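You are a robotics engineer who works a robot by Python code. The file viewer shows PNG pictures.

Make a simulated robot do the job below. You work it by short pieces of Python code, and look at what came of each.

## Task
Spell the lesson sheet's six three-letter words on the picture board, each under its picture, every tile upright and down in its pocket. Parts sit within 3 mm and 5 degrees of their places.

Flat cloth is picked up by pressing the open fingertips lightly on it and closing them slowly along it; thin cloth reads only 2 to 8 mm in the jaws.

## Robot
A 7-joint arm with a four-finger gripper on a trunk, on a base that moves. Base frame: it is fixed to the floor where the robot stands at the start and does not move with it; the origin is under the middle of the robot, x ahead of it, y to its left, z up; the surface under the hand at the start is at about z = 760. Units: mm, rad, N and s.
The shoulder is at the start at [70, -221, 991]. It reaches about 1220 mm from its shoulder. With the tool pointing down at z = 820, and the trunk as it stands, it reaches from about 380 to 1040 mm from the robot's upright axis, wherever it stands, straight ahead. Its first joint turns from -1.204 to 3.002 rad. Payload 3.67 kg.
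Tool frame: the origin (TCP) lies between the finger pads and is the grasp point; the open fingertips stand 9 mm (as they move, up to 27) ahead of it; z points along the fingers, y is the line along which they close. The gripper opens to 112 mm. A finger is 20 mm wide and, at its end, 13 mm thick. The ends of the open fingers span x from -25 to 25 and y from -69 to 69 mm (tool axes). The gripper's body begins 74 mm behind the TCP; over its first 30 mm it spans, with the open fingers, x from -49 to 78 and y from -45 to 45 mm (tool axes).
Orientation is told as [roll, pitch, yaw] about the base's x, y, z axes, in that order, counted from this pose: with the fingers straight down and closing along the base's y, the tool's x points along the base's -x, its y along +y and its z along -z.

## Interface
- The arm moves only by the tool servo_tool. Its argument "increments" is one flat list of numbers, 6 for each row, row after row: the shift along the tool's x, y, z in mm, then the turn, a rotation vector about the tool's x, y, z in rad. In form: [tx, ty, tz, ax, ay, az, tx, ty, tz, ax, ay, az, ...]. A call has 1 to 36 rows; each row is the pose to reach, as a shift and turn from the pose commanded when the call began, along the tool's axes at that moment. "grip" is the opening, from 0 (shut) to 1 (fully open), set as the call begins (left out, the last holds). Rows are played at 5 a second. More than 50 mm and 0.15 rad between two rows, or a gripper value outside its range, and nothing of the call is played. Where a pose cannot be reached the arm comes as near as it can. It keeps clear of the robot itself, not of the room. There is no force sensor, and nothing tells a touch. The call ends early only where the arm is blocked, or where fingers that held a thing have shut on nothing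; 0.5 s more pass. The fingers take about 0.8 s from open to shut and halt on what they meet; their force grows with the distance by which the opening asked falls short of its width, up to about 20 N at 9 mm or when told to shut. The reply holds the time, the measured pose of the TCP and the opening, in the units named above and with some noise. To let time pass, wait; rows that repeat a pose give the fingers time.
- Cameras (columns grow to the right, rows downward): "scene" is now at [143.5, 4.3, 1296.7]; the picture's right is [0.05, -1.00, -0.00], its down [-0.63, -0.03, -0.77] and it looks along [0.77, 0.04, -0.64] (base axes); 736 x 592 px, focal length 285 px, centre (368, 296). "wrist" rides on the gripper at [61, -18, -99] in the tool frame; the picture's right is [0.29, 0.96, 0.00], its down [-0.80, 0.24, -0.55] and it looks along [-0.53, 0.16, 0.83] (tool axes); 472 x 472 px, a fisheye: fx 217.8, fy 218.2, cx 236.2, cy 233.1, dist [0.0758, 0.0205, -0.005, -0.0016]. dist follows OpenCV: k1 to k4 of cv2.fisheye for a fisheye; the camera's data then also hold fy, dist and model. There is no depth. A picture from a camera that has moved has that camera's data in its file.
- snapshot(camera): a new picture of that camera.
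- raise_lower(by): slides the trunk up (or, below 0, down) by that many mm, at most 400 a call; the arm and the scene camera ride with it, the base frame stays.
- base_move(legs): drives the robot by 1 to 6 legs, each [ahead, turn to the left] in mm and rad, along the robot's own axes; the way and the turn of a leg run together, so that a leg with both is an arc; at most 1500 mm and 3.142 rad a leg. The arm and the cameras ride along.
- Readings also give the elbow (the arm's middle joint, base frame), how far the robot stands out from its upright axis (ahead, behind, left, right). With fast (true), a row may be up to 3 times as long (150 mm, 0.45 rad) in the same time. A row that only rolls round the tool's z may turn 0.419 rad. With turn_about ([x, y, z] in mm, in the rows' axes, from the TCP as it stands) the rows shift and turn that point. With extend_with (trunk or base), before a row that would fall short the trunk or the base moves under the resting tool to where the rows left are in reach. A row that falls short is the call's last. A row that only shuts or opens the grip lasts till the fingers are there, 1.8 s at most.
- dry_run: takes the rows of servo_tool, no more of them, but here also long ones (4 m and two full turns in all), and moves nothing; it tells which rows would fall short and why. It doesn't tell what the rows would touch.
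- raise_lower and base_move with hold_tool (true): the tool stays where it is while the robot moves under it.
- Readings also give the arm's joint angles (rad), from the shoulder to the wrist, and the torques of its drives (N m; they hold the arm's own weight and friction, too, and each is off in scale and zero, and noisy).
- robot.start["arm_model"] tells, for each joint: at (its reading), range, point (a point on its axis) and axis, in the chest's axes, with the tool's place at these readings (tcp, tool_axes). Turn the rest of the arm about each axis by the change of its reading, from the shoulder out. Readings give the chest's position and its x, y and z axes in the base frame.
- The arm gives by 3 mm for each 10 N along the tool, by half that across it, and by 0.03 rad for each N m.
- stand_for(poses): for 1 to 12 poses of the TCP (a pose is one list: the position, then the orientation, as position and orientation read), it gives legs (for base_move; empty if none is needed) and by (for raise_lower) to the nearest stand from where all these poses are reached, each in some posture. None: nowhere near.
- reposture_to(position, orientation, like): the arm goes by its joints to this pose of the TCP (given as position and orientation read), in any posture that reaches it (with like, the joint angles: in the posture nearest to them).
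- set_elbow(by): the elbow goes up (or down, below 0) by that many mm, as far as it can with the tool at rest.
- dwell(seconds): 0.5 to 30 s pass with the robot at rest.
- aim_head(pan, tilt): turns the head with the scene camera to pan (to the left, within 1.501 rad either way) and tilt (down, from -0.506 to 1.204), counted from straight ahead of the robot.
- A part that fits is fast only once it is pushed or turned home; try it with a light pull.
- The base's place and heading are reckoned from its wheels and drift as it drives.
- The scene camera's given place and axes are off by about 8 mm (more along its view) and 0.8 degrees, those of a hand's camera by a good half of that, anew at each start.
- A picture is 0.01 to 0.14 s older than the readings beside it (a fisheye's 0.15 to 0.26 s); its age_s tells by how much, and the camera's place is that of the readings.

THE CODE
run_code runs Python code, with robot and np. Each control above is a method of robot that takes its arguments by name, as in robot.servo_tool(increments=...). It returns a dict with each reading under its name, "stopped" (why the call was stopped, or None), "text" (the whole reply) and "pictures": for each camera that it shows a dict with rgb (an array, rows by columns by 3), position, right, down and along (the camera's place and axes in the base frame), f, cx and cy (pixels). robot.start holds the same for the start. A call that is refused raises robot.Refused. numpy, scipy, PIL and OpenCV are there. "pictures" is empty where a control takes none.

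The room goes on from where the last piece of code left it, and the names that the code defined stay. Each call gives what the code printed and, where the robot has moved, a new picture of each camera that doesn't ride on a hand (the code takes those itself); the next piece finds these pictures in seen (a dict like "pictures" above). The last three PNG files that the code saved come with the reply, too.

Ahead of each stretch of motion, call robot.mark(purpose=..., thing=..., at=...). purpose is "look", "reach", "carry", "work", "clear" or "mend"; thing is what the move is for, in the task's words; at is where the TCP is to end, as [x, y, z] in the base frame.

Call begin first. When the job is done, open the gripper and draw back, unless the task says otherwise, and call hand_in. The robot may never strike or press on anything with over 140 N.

Request:
begin()

```text
The code runs in /workdir/runs/start0.
clock: 0.0
position: [617.1, -151.0, 1031.2]
orientation: [0.0, 0.001, 0.0]
width: 112.0
joint angles: [2.932, 0.087, 0.208, 1.981, -0.152, -0.977, 0.272]
joint torques: [23.71, 0.57, 2.63, -21.76, -0.14, -0.06, -0.1]
elbow: [214.9, -257.9, 1489.9]
trunk travel left (down, up): [-439.0, 401.0]
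robot x, y, heading: [-0.8, 0.5, -0.004]
stands out: [680.0, 280.0, 300.0, 328.0]
chest position: [0.1, -1.1, 991.2]
chest axes: [[1.0, 0.0, -0.0001], [0.0, 1.0, 0.0003], [0.0001, -0.0003, 1.0]]
head pan, tilt: [0.051, 0.689]
at 0 s; pictures: scene
```

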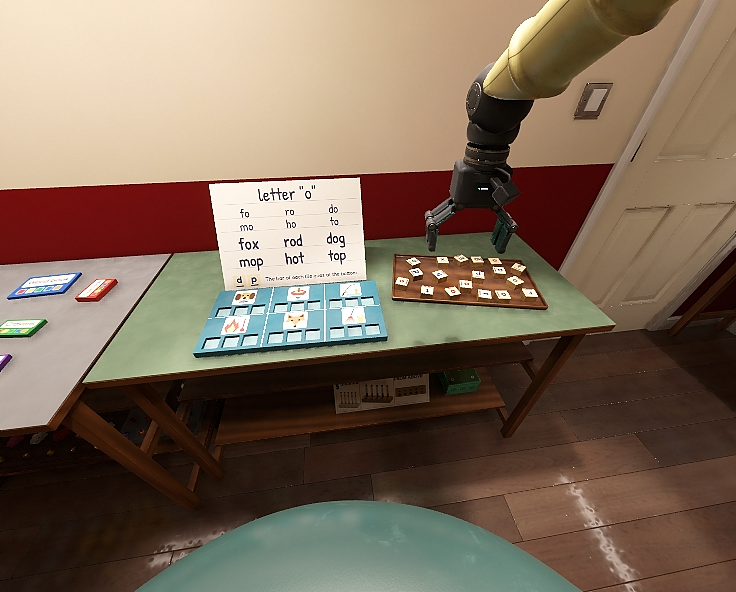

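```python
from PIL import Image
import cv2, os
print(robot.start.keys())
for k,v in robot.start.items():
    if k not in('pictures',): print(k, v)
s=robot.start['pictures']['scene']
print({k:v for k,v in s.items() if k!='rgb'})
im=Image.fromarray(s['rgb'])
im.crop((180,170,400,370)).resize((1320,1200),Image.LANCZOS).save('a.png')
im.crop((380,230,560,320)).resize((1440,720),Image.LANCZOS).save('b.png')
r=robot.snapshot(camera='wrist')
w=r['pictures']['wrist']
print({k:v for k,v in w.items() if k!='rgb'})
Image.fromarray(w['rgb']).resize((944,944),Image.LANCZOS).save('c.png')
```

```text
dict_keys(['stopped', 'text', 'clock', 'position', 'orientation', 'width', 'joint angles', 'joint torques', 'elbow', 'trunk travel left (down, up)', 'robot x, y, heading', 'stands out', 'chest position', 'chest axes', 'head pan, tilt', 'pictures', 'arm_model'])
stopped None
text clock: 0.0
position: [617.1, -151.0, 1031.2]
orientation: [0.0, 0.001, 0.0]
width: 112.0
joint angles: [2.932, 0.087, 0.208, 1.981, -0.152, -0.977, 0.272]
joint torques: [23.71, 0.57, 2.63, -21.76, -0.14, -0.06, -0.1]
elbow: [214.9, -257.9, 1489.9]
trunk travel left (down, up): [-439.0, 401.0]
robot x, y, heading: [-0.8, 0.5, -0.004]
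stands out: [680.0, 280.0, 300.0, 328.0]
chest position: [0.1, -1.1, 991.2]
chest axes: [[1.0, 0.0, -0.0001], [0.0, 1.0, 0.0003], [0.0001, -0.0003, 1.0]]
head pan, tilt: [0.051, 0.689]
clock 0.0
position [617.1, -151.0, 1031.2]
orientation [0.0, 0.001, 0.0]
width 112.0
joint angles [2.932, 0.087, 0.208, 1.981, -0.152, -0.977, 0.272]
joint torques [23.71, 0.57, 2.63, -21.76, -0.14, -0.06, -0.1]
elbow [214.9, -257.9, 1489.9]
trunk travel left (down, up) [-439.0, 401.0]
robot x, y, heading [-0.8, 0.5, -0.004]
stands out [680.0, 280.0, 300.0, 328.0]
chest position [0.1, -1.1, 991.2]
chest axes [[1.0, 0.0, -0.0001], [0.0, 1.0, 0.0003], [0.0001, -0.0003, 1.0]]
head pan, tilt [0.051, 0.689]
arm_model {'at': [2.93233, 0.08674, 0.20804, 1.98043, -0.15219, -0.97826, 0.27175], 'range': [[-1.15192, 2.96706], [-0.40143, 2.56563], [-2.56563, 2.56563], [0.03491, 2.51327], [-2.86234, 2.86234], [-2.00713, 2.00713], [-3.00197, 3.00197]], 'point': [[69.9, -135.9, 0.1], [69.9, -221.2, 0.2], [102.1, -234.7, 152.2], [212.6, -258.6, 500.1], [356.2, -224.2, 444.3], [617.0, -151.4, 262.1], [617.0, -151.4, 207.1]], 'axis': [[0.0, -1.0, 0.0003], [0.9782, -0.0001, -0.2076], [0.2069, -0.0863, 0.9746], [-0.1844, 0.9748, 0.1255], [0.799, 0.223, -0.5584], [0.269, -0.9631, 0.0003], [0.0002, -0.0002, -1.0]], 'slides': [False, False, False, False, False, False, False], 'tcp': [617.0, -151.5, 40.6], 'tool_axes': [[-1.0, -0.0006, -0.0002], [-0.0006, 1.0, -0.0002], [0.0002, -0.0002, -1.0]]}
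{'position': array([ 143.5,    4.3, 1296.7]), 'right': array([ 4.980e-02, -9.988e-01, -3.000e-04]), 'down': array([-0.6349, -0.0315, -0.7719]), 'along': array([ 0.771 ,  0.0386, -0.6357]), 'f': 285.1, 'cx': 368.0, 'cy': 296.0, 'age_s': 0.02}
{'position': array([ 555.7, -170.1, 1131.1]), 'right': array([-0.2886,  0.9574,  0.0011]), 'down': array([0.798 , 0.2398, 0.5529]), 'along': array([ 0.5292,  0.1604, -0.8332]), 'f': 217.8, 'cx': 236.2, 'cy': 233.1, 'fy': 218.2, 'dist': array([ 0.0758,  0.0205, -0.005 , -0.0016]), 'model': 'fisheye', 'age_s': 0.181}
at 0 s; pictures: a.png, b.png, c.png
```

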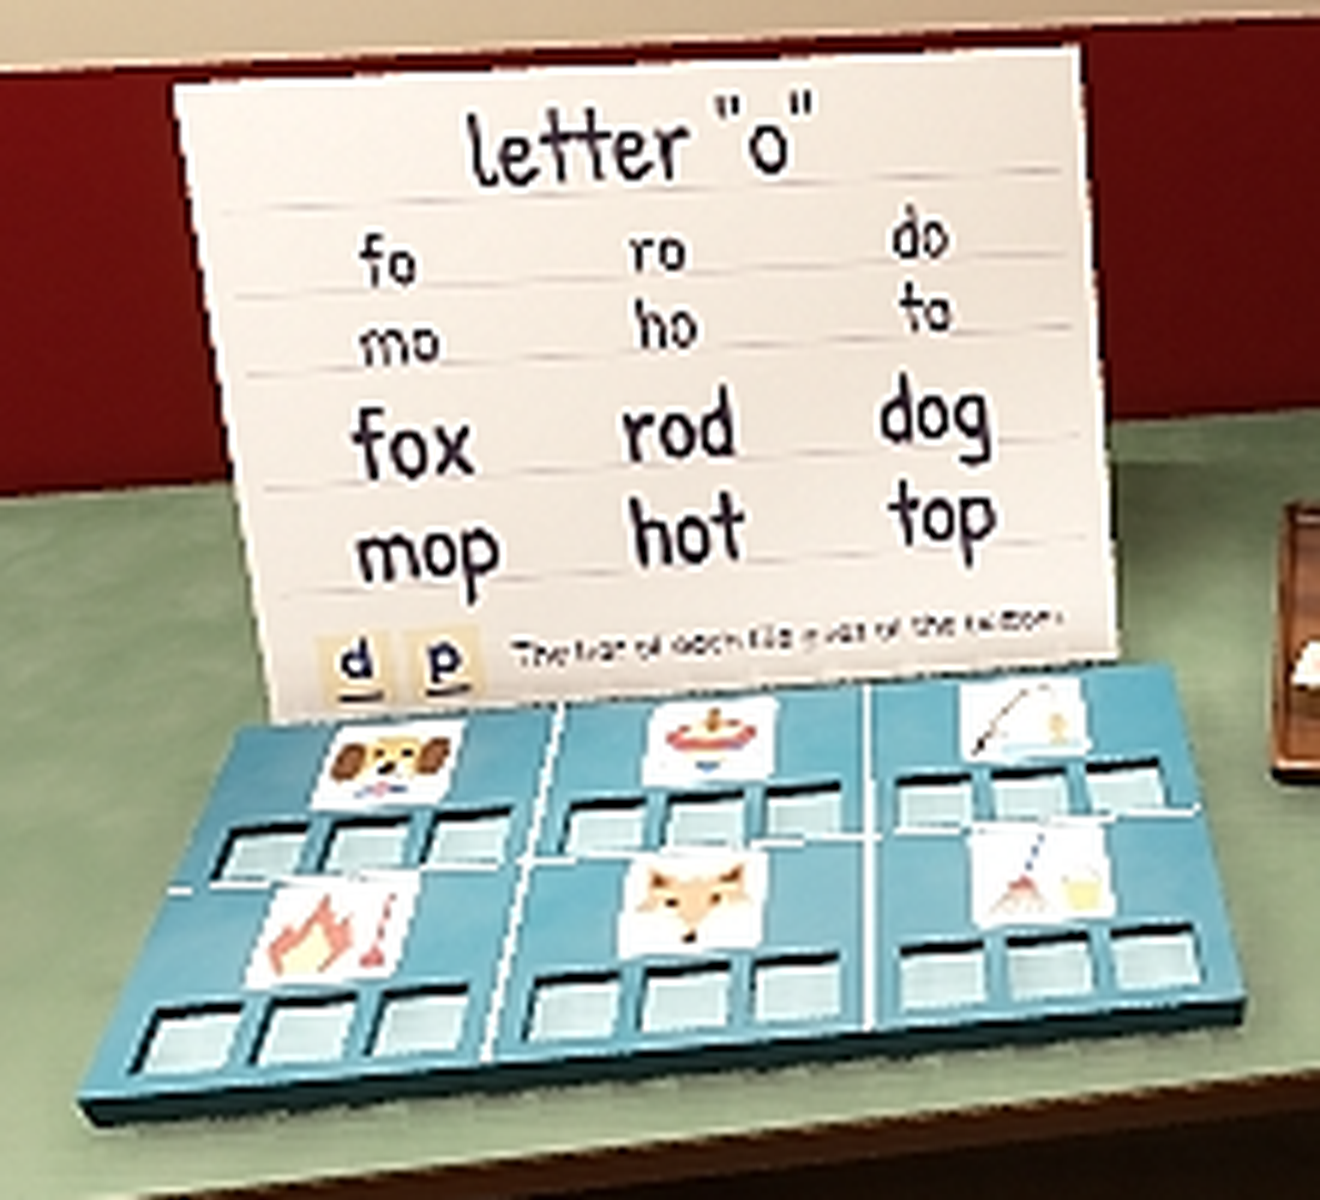

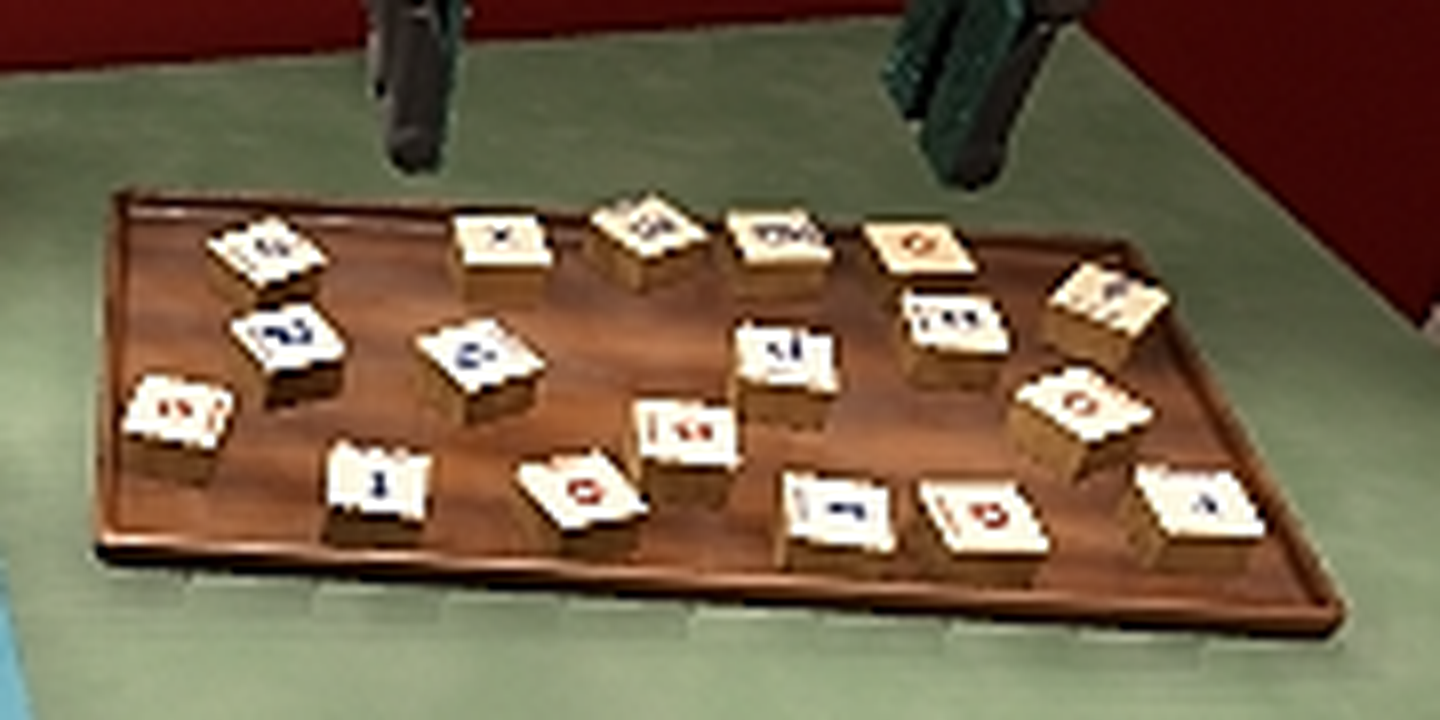

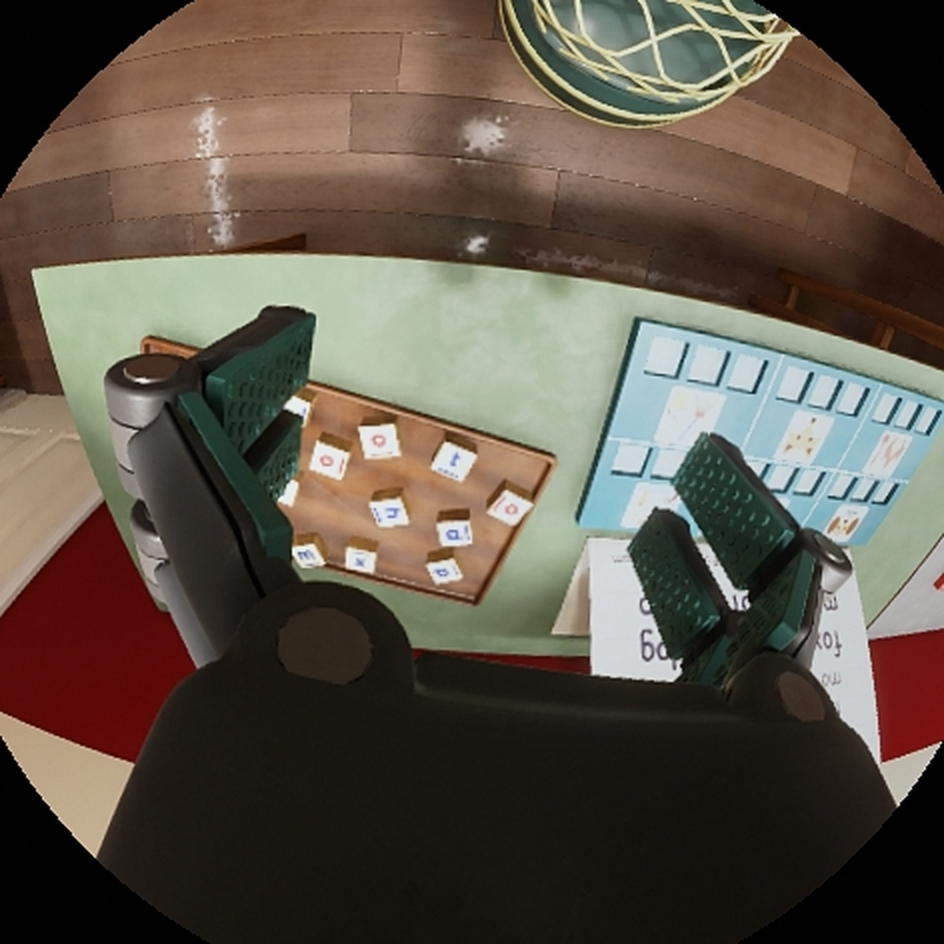

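```python
from scipy.spatial.transform import Rotation as Rot
def proj(c,P):
    P=np.asarray(P,float); d=P-np.asarray(c['position'])
    x=d@np.asarray(c['right']); y=d@np.asarray(c['down']); z=d@np.asarray(c['along'])
    if c.get('model')=='fisheye':
        r=np.hypot(x,y); th=np.arctan2(r,z); k=c['dist']
        td=th*(1+k[0]*th**2+k[1]*th**4+k[2]*th**6+k[3]*th**8)
        s=td/np.maximum(r,1e-9)
        return np.stack([c['cx']+c['f']*x*s,c['cy']+c['fy']*y*s],-1)
    return np.stack([c['cx']+c['f']*x/z,c['cy']+c['f']*y/z],-1)
def ray(c,uv):
    uv=np.asarray(uv,float)
    if c.get('model')=='fisheye':
        a=(uv[...,0]-c['cx'])/c['f']; b=(uv[...,1]-c['cy'])/c['fy']; td=np.hypot(a,b); th=td.copy(); k=c['dist']
        for _ in range(20):
            f=th*(1+k[0]*th**2+k[1]*th**4+k[2]*th**6+k[3]*th**8)-td
            df=1+3*k[0]*th**2+5*k[1]*th**4+7*k[2]*th**6+9*k[3]*th**8
            th=th-f/df
        s=np.sin(th)/np.maximum(td,1e-9); x=a*s;y=b*s;z=np.cos(th)
    else:
        x=(uv[...,0]-c['cx'])/c['f']; y=(uv[...,1]-c['cy'])/c['f']; z=np.ones_like(x)
    d=x[...,None]*np.asarray(c['right'])+y[...,None]*np.asarray(c['down'])+z[...,None]*np.asarray(c['along'])
    return d/np.linalg.norm(d,axis=-1,keepdims=True)
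def hit(c,uv,z):
    d=ray(c,uv); p=np.asarray(c['position']); t=(z-p[2])/d[...,2]
    return p+d*t[...,None]
def ortho(c,x0,x1,y0,y1,z,s=3,img=None):
    # picture: up=+x, right=-y
    xs=x1-(np.arange(int((x1-x0)*s))+.5)/s; ys=y1-(np.arange(int((y1-y0)*s))+.5)/s
    X,Y=np.meshgrid(xs,ys,indexing='ij'); uv=proj(c,np.stack([X,Y,np.full_like(X,z)],-1)).astype(np.float32)
    return cv2.remap(c['rgb'] if img is None else img,uv[...,0],uv[...,1],cv2.INTER_CUBIC)
def grid(o,x0,x1,y0,y1,s,step=50):
    o=np.ascontiguousarray(o.copy())
    for x in np.arange(np.ceil(x0/step)*step,x1,step):
        r=int((x1-x)*s); cv2.line(o,(0,r),(14,r),(255,0,255),1); cv2.putText(o,str(int(x)),(16,r+4),0,0.45,(255,255,0),1)
    for y in np.arange(np.ceil(y0/step)*step,y1,step):
        r=int((y1-y)*s); cv2.line(o,(r,0),(r,14),(255,0,255),1); cv2.putText(o,str(int(y)),(r-14,28),0,0.45,(255,255,0),1)
    return o
def snap(cam,n=1):
    L=[robot.snapshot(camera=cam) for _ in range(n)]
    c=dict(L[-1]['pictures'][cam])
    c['rgb']=np.clip(np.mean([l['pictures'][cam]['rgb'].astype(float) for l in L],0)+.5,0,255).astype(np.uint8)
    for k in('position','right','down','along'): c[k]=np.mean([l['pictures'][cam][k] for l in L],0)
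    c['L']=L
    return c
S0=snap('scene',8); W0=snap('wrist',8)
print(S0['L'][-1].keys()); print(S0['L'][-1]['text'])
for l in W0['L']: print(l['pictures']['wrist']['position'],l['pictures']['wrist']['along'],l.get('position'),l.get('orientation'),l.get('clock'))
Image.fromarray(grid(ortho(S0,520,950,-450,480,775,1.6),520,950,-450,480,1.6)).save('a.png')
Image.fromarray(grid(ortho(W0,520,950,-450,480,775,1.6),520,950,-450,480,1.6)).save('b.png')
Image.fromarray(grid(ortho(S0,620,920,-430,0,782,3.4),620,920,-430,0,3.4)).save('c.png')
```

```text
dict_keys(['stopped', 'text', 'taken', 'pictures'])
taken
[ 555.7 -170.1 1131.1] [ 0.5292  0.1604 -0.8332] None None None
[ 555.7 -170.1 1131.1] [ 0.5292  0.1604 -0.8332] None None None
[ 555.7 -170.1 1131.1] [ 0.5292  0.1604 -0.8332] None None None
[ 555.7 -170.1 1131.1] [ 0.5292  0.1604 -0.8332] None None None
[ 555.7 -170.1 1131.1] [ 0.5292  0.1604 -0.8332] None None None
[ 555.7 -170.1 1131.1] [ 0.5292  0.1604 -0.8332] None None None
[ 555.7 -170.1 1131.1] [ 0.5292  0.1604 -0.8332] None None None
[ 555.7 -170.1 1131.1] [ 0.5292  0.1604 -0.8332] None None None
at 0 s; pictures: a.png, b.png, c.png
```

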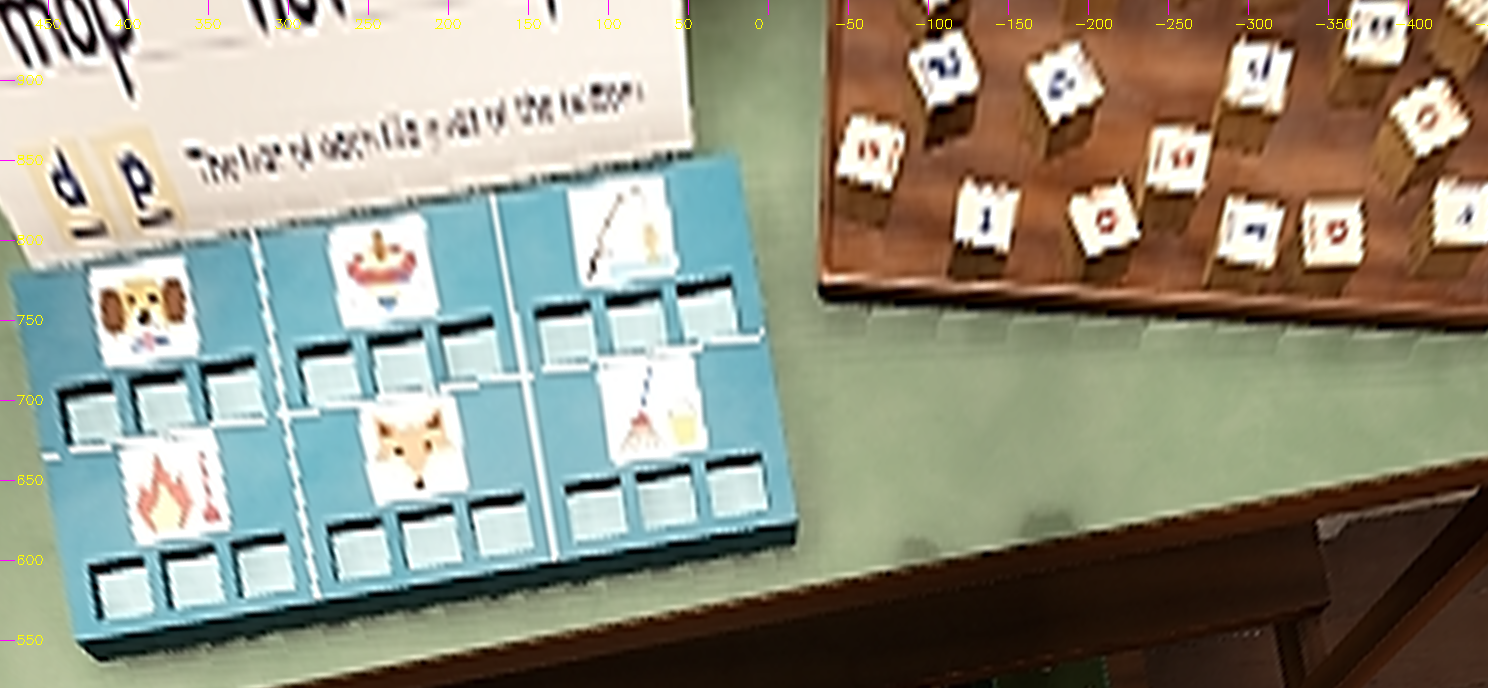

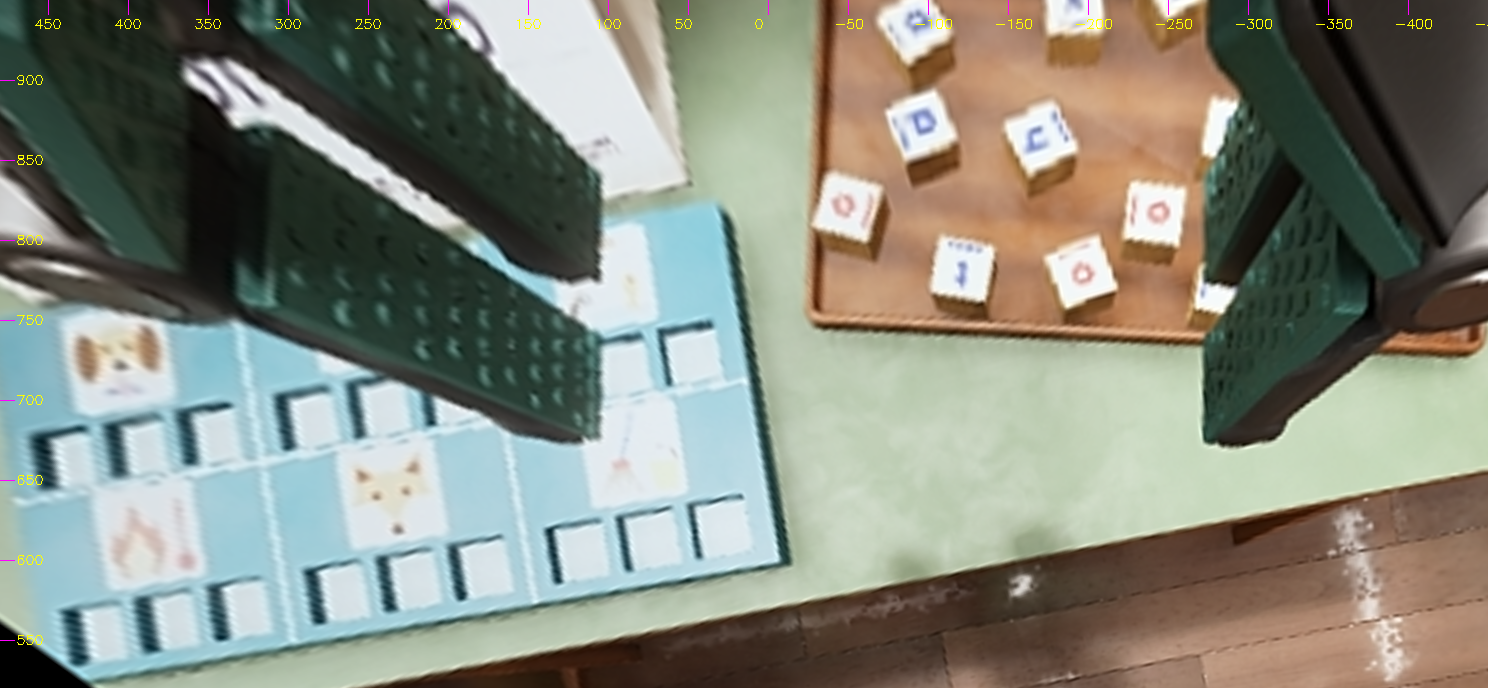

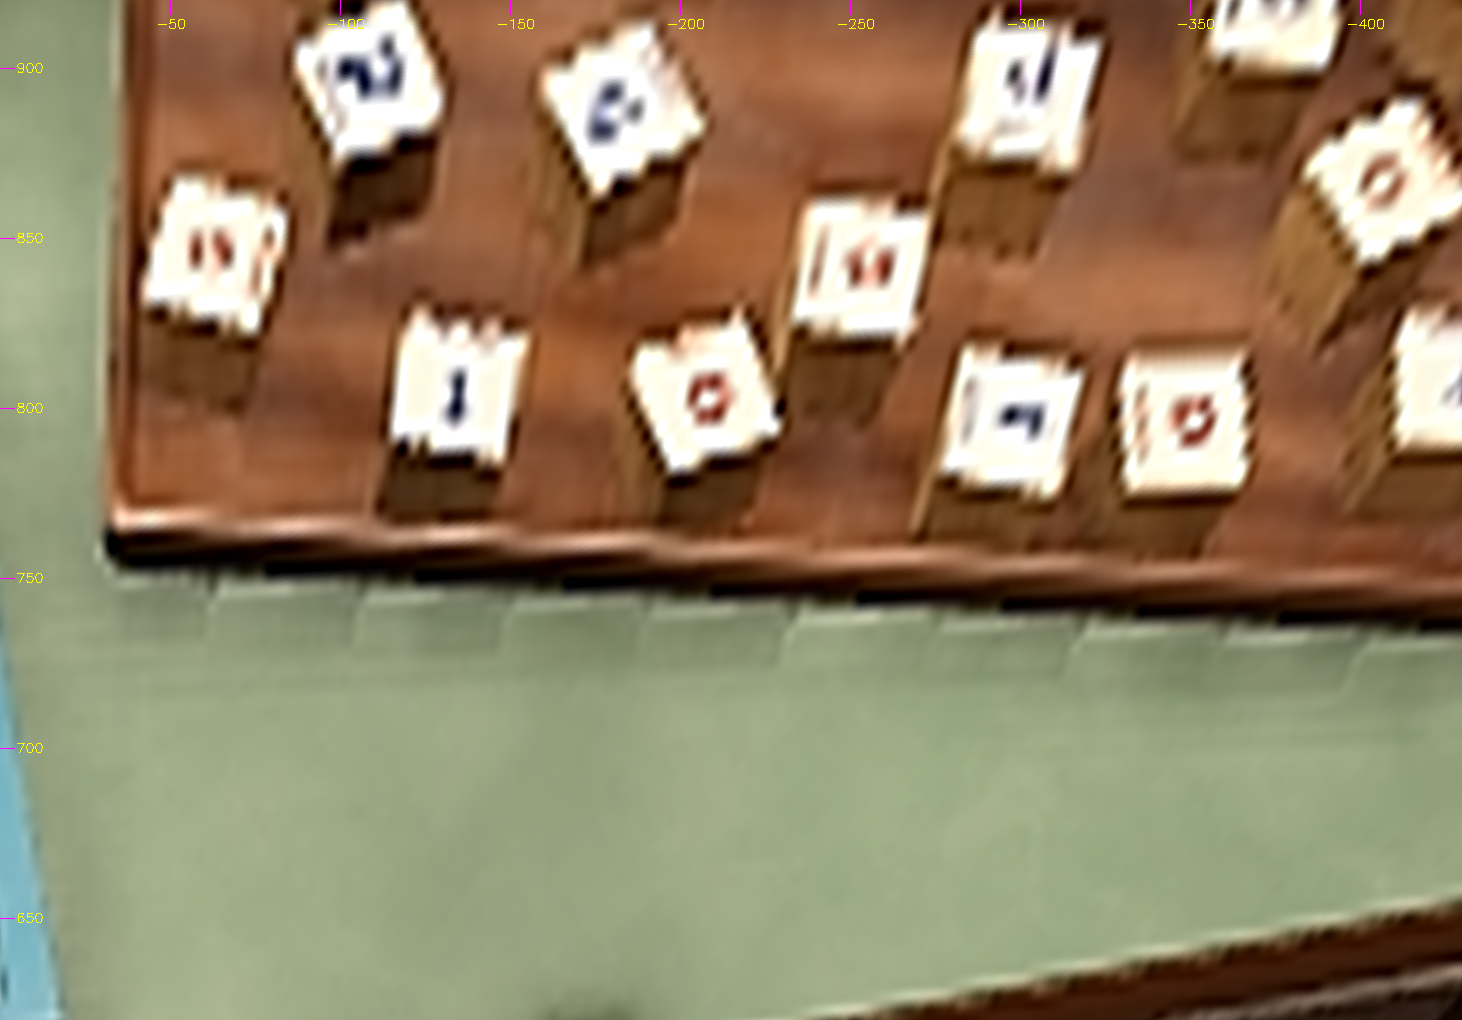

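```python
R0=np.diag([-1.,1,-1])
def Rof(o): return Rot.from_euler('xyz',o).as_matrix()@R0
st=robot.start
p0=np.array(st['position']); Rt=Rof(st['orientation'])
print('cam in tool',Rt.T@(W0['position']-p0),[Rt.T@W0[k] for k in('right','down','along')])
def big(c,box,s,pts=None):
    u0,v0,u1,v1=box
    o=cv2.resize(c['rgb'][v0:v1,u0:u1],None,fx=s,fy=s,interpolation=cv2.INTER_CUBIC)
    if pts is not None:
        for u,v in np.reshape(pts,(-1,2)): cv2.circle(o,(int(round((u-u0+.5)*s-.5)),int(round((v-v0+.5)*s-.5))),3,(255,0,255),-1)
    return o
pts=[p0+Rt@np.array([x,y,9]) for x in(-25,-5,5,25) for y in(-56,56)]
g=dict(W0); g['rgb']=(255*(W0['rgb']/255.)**0.6).astype(np.uint8)
Image.fromarray(big(g,(40,140,440,360),3.6,proj(W0,pts))).save('a.png')
Image.fromarray(grid(ortho(S0,730,1030,-490,-10,786,3),730,1030,-490,-10,3)).save('b.png')
Image.fromarray(grid(ortho(W0,700,1000,-490,-10,786,3),700,1000,-490,-10,3)).save('c.png')
h=np.pi/2
print(robot.stand_for(poses=[[950,-90,800,0,0,h],[950,-350,800,0,0,h],[920,-430,800,0,0,-h],[950,-350,900,0,0,0],[560,410,800,0,0,h+.15],[670,430,800,0,0,-h+.15],[670,430,800,0,0,h+.15],[620,20,800,0,0,h]])['text'])
```

```text
cam in tool [ 61.49986928 -19.1        -99.83855006] [array([ 2.88600956e-01,  9.57400000e-01, -8.11399498e-04]), array([-0.7974467 ,  0.2398    , -0.55369772]), array([-0.53003294,  0.1604    ,  0.83267038])]
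legs: [[75.0, 0.0], [0.0, 0.262]]
by: 0.0
at 0 s; pictures: scene, a.png, b.png, c.png
```

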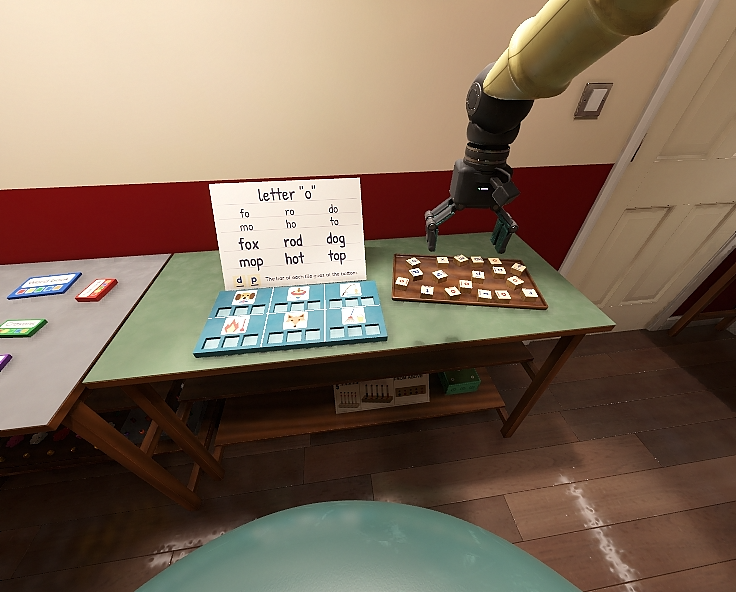

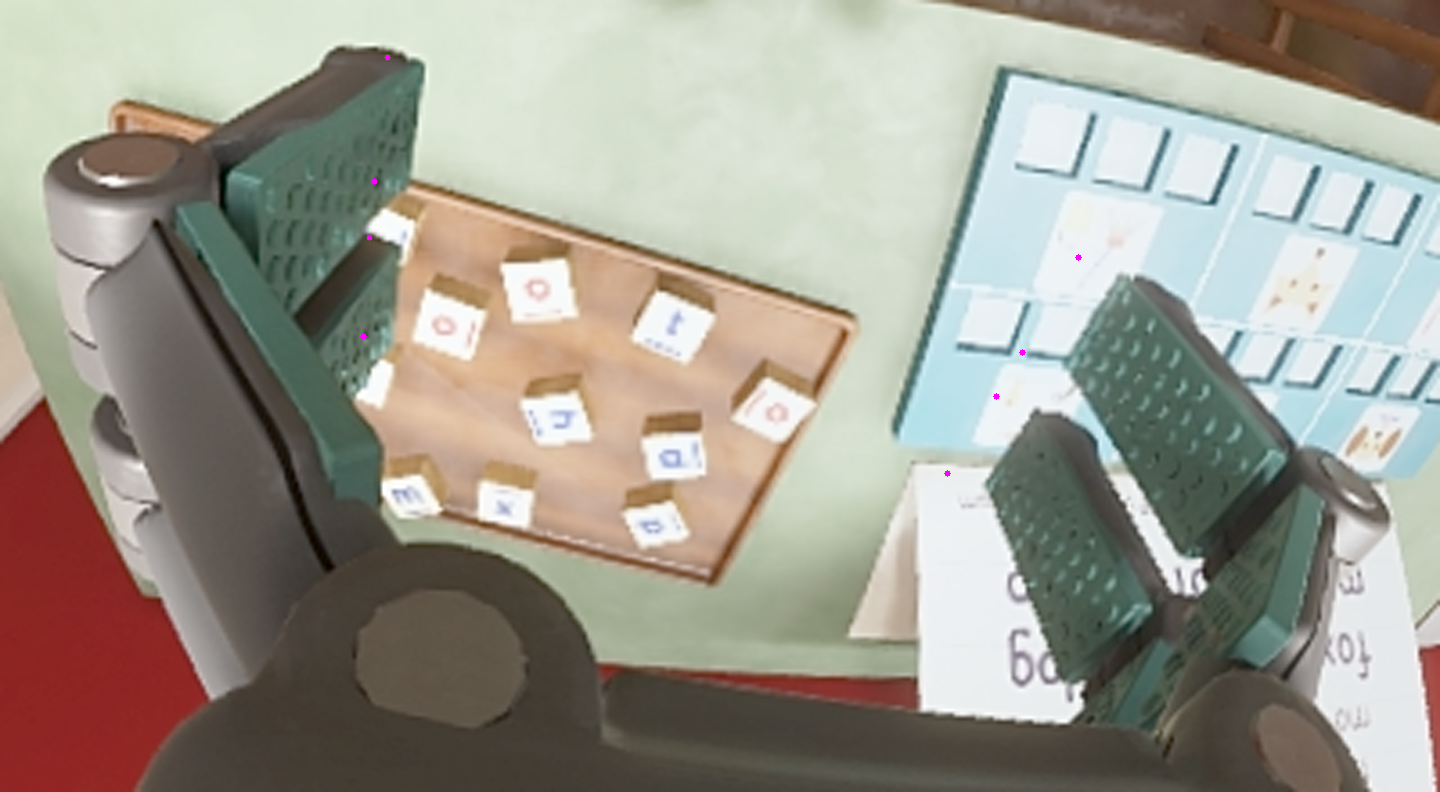

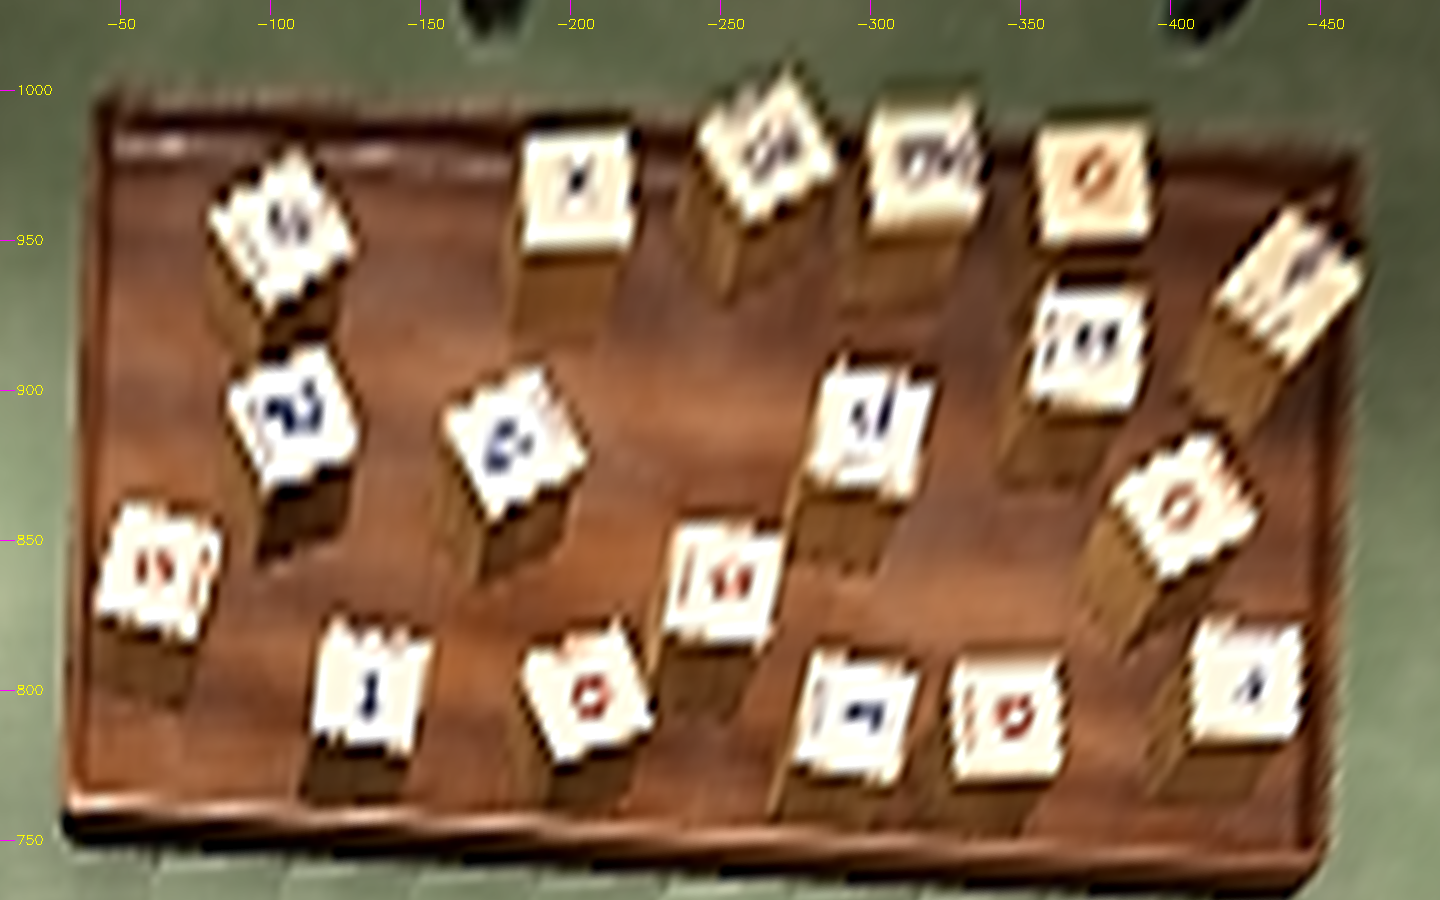

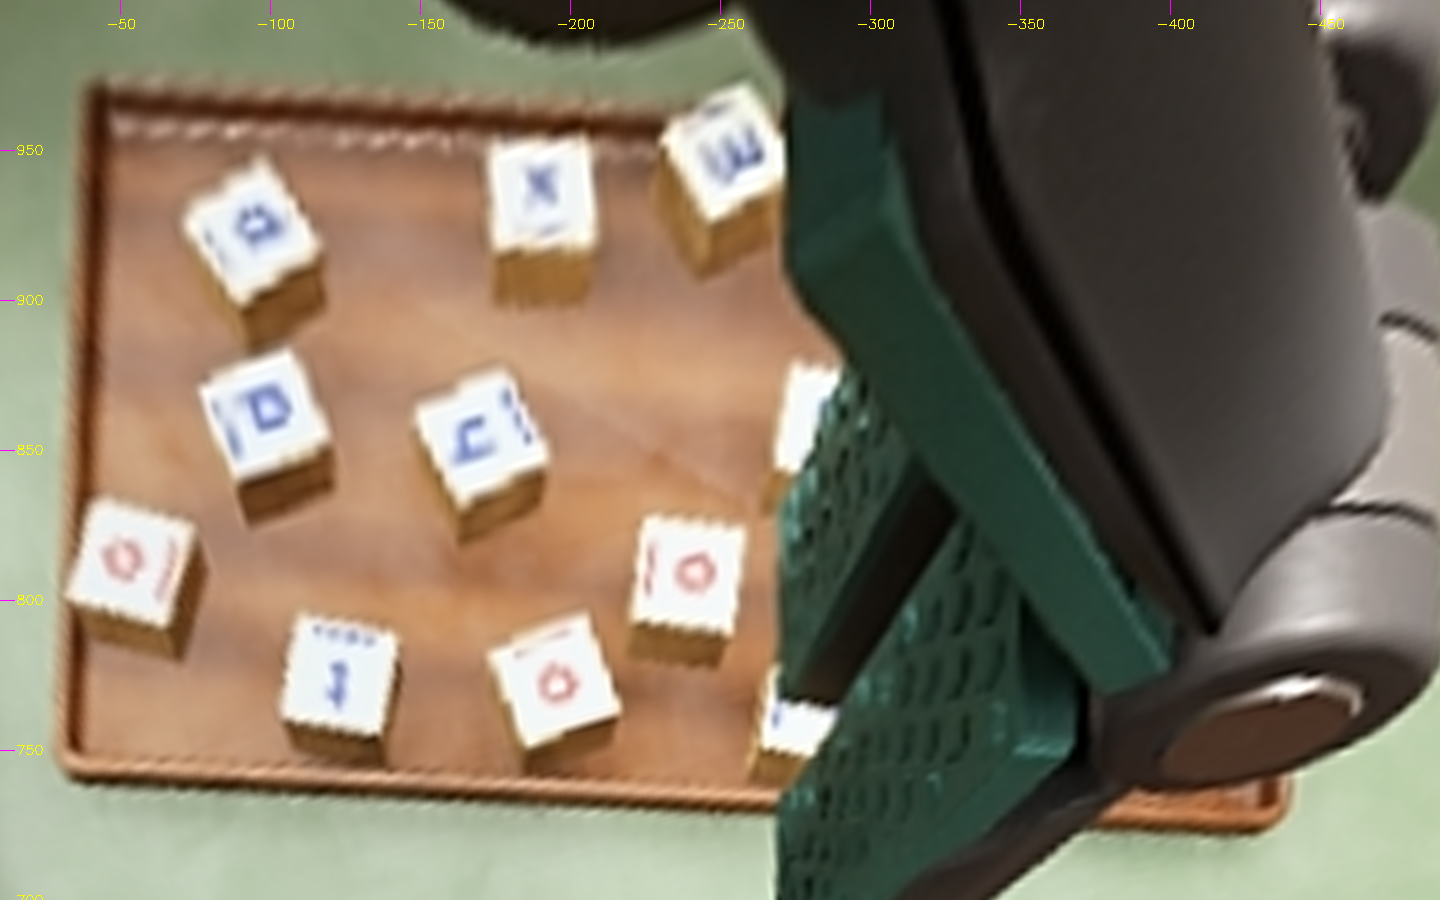

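```python
def Ry(yaw): return Rof([0,0,yaw])
def row(pc,Rc,p,R): return list(Rc.T@(np.asarray(p,float)-pc))+list(Rot.from_matrix(Rc.T@R).as_rotvec())
for P in [[950,-90,810,h],[950,-350,810,h],[920,-430,810,-h],[950,-350,900,0],[560,410,810,h+.15],[560,410,810,-h+.15],[670,430,810,-h+.15],[670,430,880,h+.15],[620,20,810,h]]:
    a=robot.stand_for(poses=[P[:3]+[0,0,P[3]]])['text']
    d=robot.dry_run(increments=row(p0,Rt,P[:3],Ry(P[3])))
    print(P,a.replace('\n',' '),'|',d['text'])
print(d)
```

```text
[950, -90, 810, 1.5707963267948966] legs: [[0.0, 0.785], [106.1, 0.0], [0.0, -0.785]] by: 0.0 | every row is in reach
[950, -350, 810, 1.5707963267948966] legs: [[0.0, -0.785], [106.1, 0.0], [0.0, 0.785]] by: 0.0 | every row is in reach
[920, -430, 810, -1.5707963267948966] legs: [[75.0, 0.0]] by: 0.0 | every row is in reach
[950, -350, 900, 0] legs: [[150.0, 0.0]] by: 0.0 | every row is in reach
[560, 410, 810, 1.7207963267948965] legs: [] by: 0.0 | every row is in reach
[560, 410, 810, -1.4207963267948966] legs: [] by: 0.0 | every row is in reach
[670, 430, 810, -1.4207963267948966] legs: [[0.0, 0.785], [106.1, 0.0], [0.0, -0.785]] by: 0.0 | every row is in reach
[670, 430, 880, 1.7207963267948965] legs: [[0.0, 0.785], [106.1, 0.0], [0.0, -0.785]] by: 0.0 | every row is in reach
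[620, 20, 810, 1.5707963267948966] legs: [] by: 0.0 | every row is in reach
{'stopped': None, 'text': 'every row is in reach', 'every row is in reach': '', 'pictures': {}}
at 0 s; pictures: scene
```

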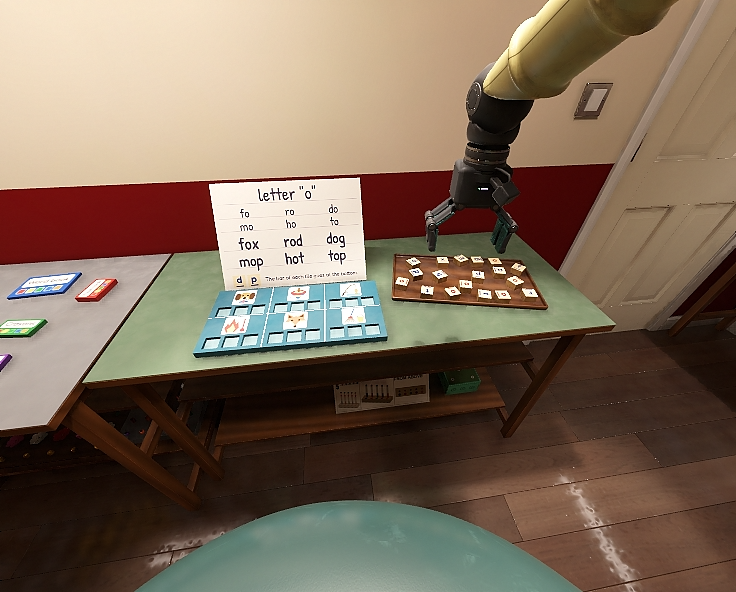

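```python
import pickle
CMD={'p':np.array([617.1,-151.0,1031.2]),'yaw':0.0}
LOG=[]; VIEWS=[]
def dense(wps,blend):
    W=[np.array(w,float) for w in wps]; out=[W[0]]
    def seg(a,b,n=60): return [a+(b-a)*t for t in np.linspace(0,1,n)[1:]]
    cur=W[0]
    for i in range(1,len(W)-1):
        bl=blend[i-1] if np.ndim(blend) else blend
        la=np.linalg.norm((W[i]-W[i-1])[:3]); lb=np.linalg.norm((W[i+1]-W[i])[:3])
        fa=min(bl/max(la,1e-6),.5); fb=min(bl/max(lb,1e-6),.5)
        a=W[i]+(W[i-1]-W[i])*fa; b=W[i]+(W[i+1]-W[i])*fb
        out+=seg(cur,a); out+=[(1-t)**2*a+2*t*(1-t)*W[i]+t*t*b for t in np.linspace(0,1,60)[1:]]; cur=b
    out+=seg(cur,W[-1]); return np.array(out)
def timed(D,v=46,w=0.142,ramp=2.0):
    d=np.diff(D,axis=0); c=np.maximum(np.linalg.norm(d[:,:3],axis=1)/v,np.abs(d[:,3])/w)+1e-9
    s=np.r_[0,np.cumsum(c)]; L=s[-1]
    for n in range(1,200):
        k=np.arange(n)+.5; sp=np.minimum(1,np.minimum(k,n-k)/ramp+0.08)
        if sp.sum()>=L: break
    q=np.cumsum(sp)/sp.sum()*L
    return np.stack([np.interp(q,s,D[:,j]) for j in range(4)],1)
def play(T,grip=None):
    r=None
    for i in range(0,len(T),36):
        Rc=Ry(CMD['yaw']); rows=[]
        for t in T[i:i+36]:
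            rows+=list(Rc.T@(t[:3]-CMD['p']))+[0,0,-(t[3]-CMD['yaw'])]
        kw={} if grip is None else {'grip':float(np.clip(grip/112.,0,1))}
        r=robot.servo_tool(increments=[float(x) for x in rows],**kw)
        CMD['p']=np.array(t[:3]); CMD['yaw']=float(t[3]); CMD['r']=r
        LOG.append((np.array(t),{k:v for k,v in r.items() if k!='pictures'}))
        print('t=%.1f rows %d cmd'%(r['clock'],len(rows)//6),np.round(t,3),'err',np.round(np.array(r['position'])-t[:3],1),np.round(np.array(r['orientation'])-[0,0,t[3]],3),'w',r['width'],'stop',r['stopped'])
        if r['stopped']: print(r['text']); raise RuntimeError('stopped')
    return r
def go(wps,grip=None,blend=40,**kw):
    return play(timed(dense([list(CMD['p'])+[CMD['yaw']]]+[list(w) for w in wps],blend),**kw),grip)
def view(name,n=4):
    import time; time.sleep(0.3)
    c=snap('wrist',n); c.pop('L'); c['name']=name; c['cmd']=np.r_[CMD['p'],CMD['yaw']]
    c['rd']={k:v for k,v in CMD['r'].items() if k!='pictures'}; VIEWS.append(c); return c
np.set_printoptions(suppress=True,precision=3,linewidth=160)
W0.pop('L',None); S0.pop('L',None); W0['name']='start'; W0['cmd']=np.r_[CMD['p'],0]; W0['rd']={k:v for k,v in st.items() if k!='pictures'}; VIEWS.append(W0)
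robot.mark(purpose='reach',thing='tile t',at=[774,-125,796])
r=go([[774,-125,925,np.radians(81)]],grip=58)
print(r['text'],r['pictures'].keys())
V=view('t_high')
Image.fromarray(big(V,(0,0,472,472),2.4)).save('a.png')
Image.fromarray(grid(ortho(V,700,1000,-490,-10,786,3),700,1000,-490,-10,3)).save('b.png')
```

```text
t=3.0 rows 12 cmd [ 774.    -125.     925.       1.414] err [ 1.3 -0.4  0.7] [ 0.004 -0.003  0.002] w 57.9 stop None
clock: 3.0
position: [775.3, -125.4, 925.7]
orientation: [0.004, -0.003, 1.416]
width: 57.9
joint angles: [2.466, 0.284, 0.503, 1.662, -0.606, -1.038, -0.817]
joint torques: [37.2, -2.38, 10.4, -17.85, -0.1, -0.04, -0.05]
elbow: [408.0, -350.7, 1363.6]
joints allow a turn about the tool's z of: [2.793, -2.443]
trunk travel left (down, up): [-439.0, 401.0]
robot x, y, heading: [-0.8, 0.5, -0.004]
stands out: [843.0, 280.0, 300.0, 439.0]
chest position: [-0.0, -1.0, 991.7]
chest axes: [[1.0, 0.0, 0.0], [0.0, 1.0, 0.0001], [0.0, -0.0001, 1.0]]
head pan, tilt: [0.051, 0.689] dict_keys([])
at 3 s; pictures: scene, a.png, b.png
```

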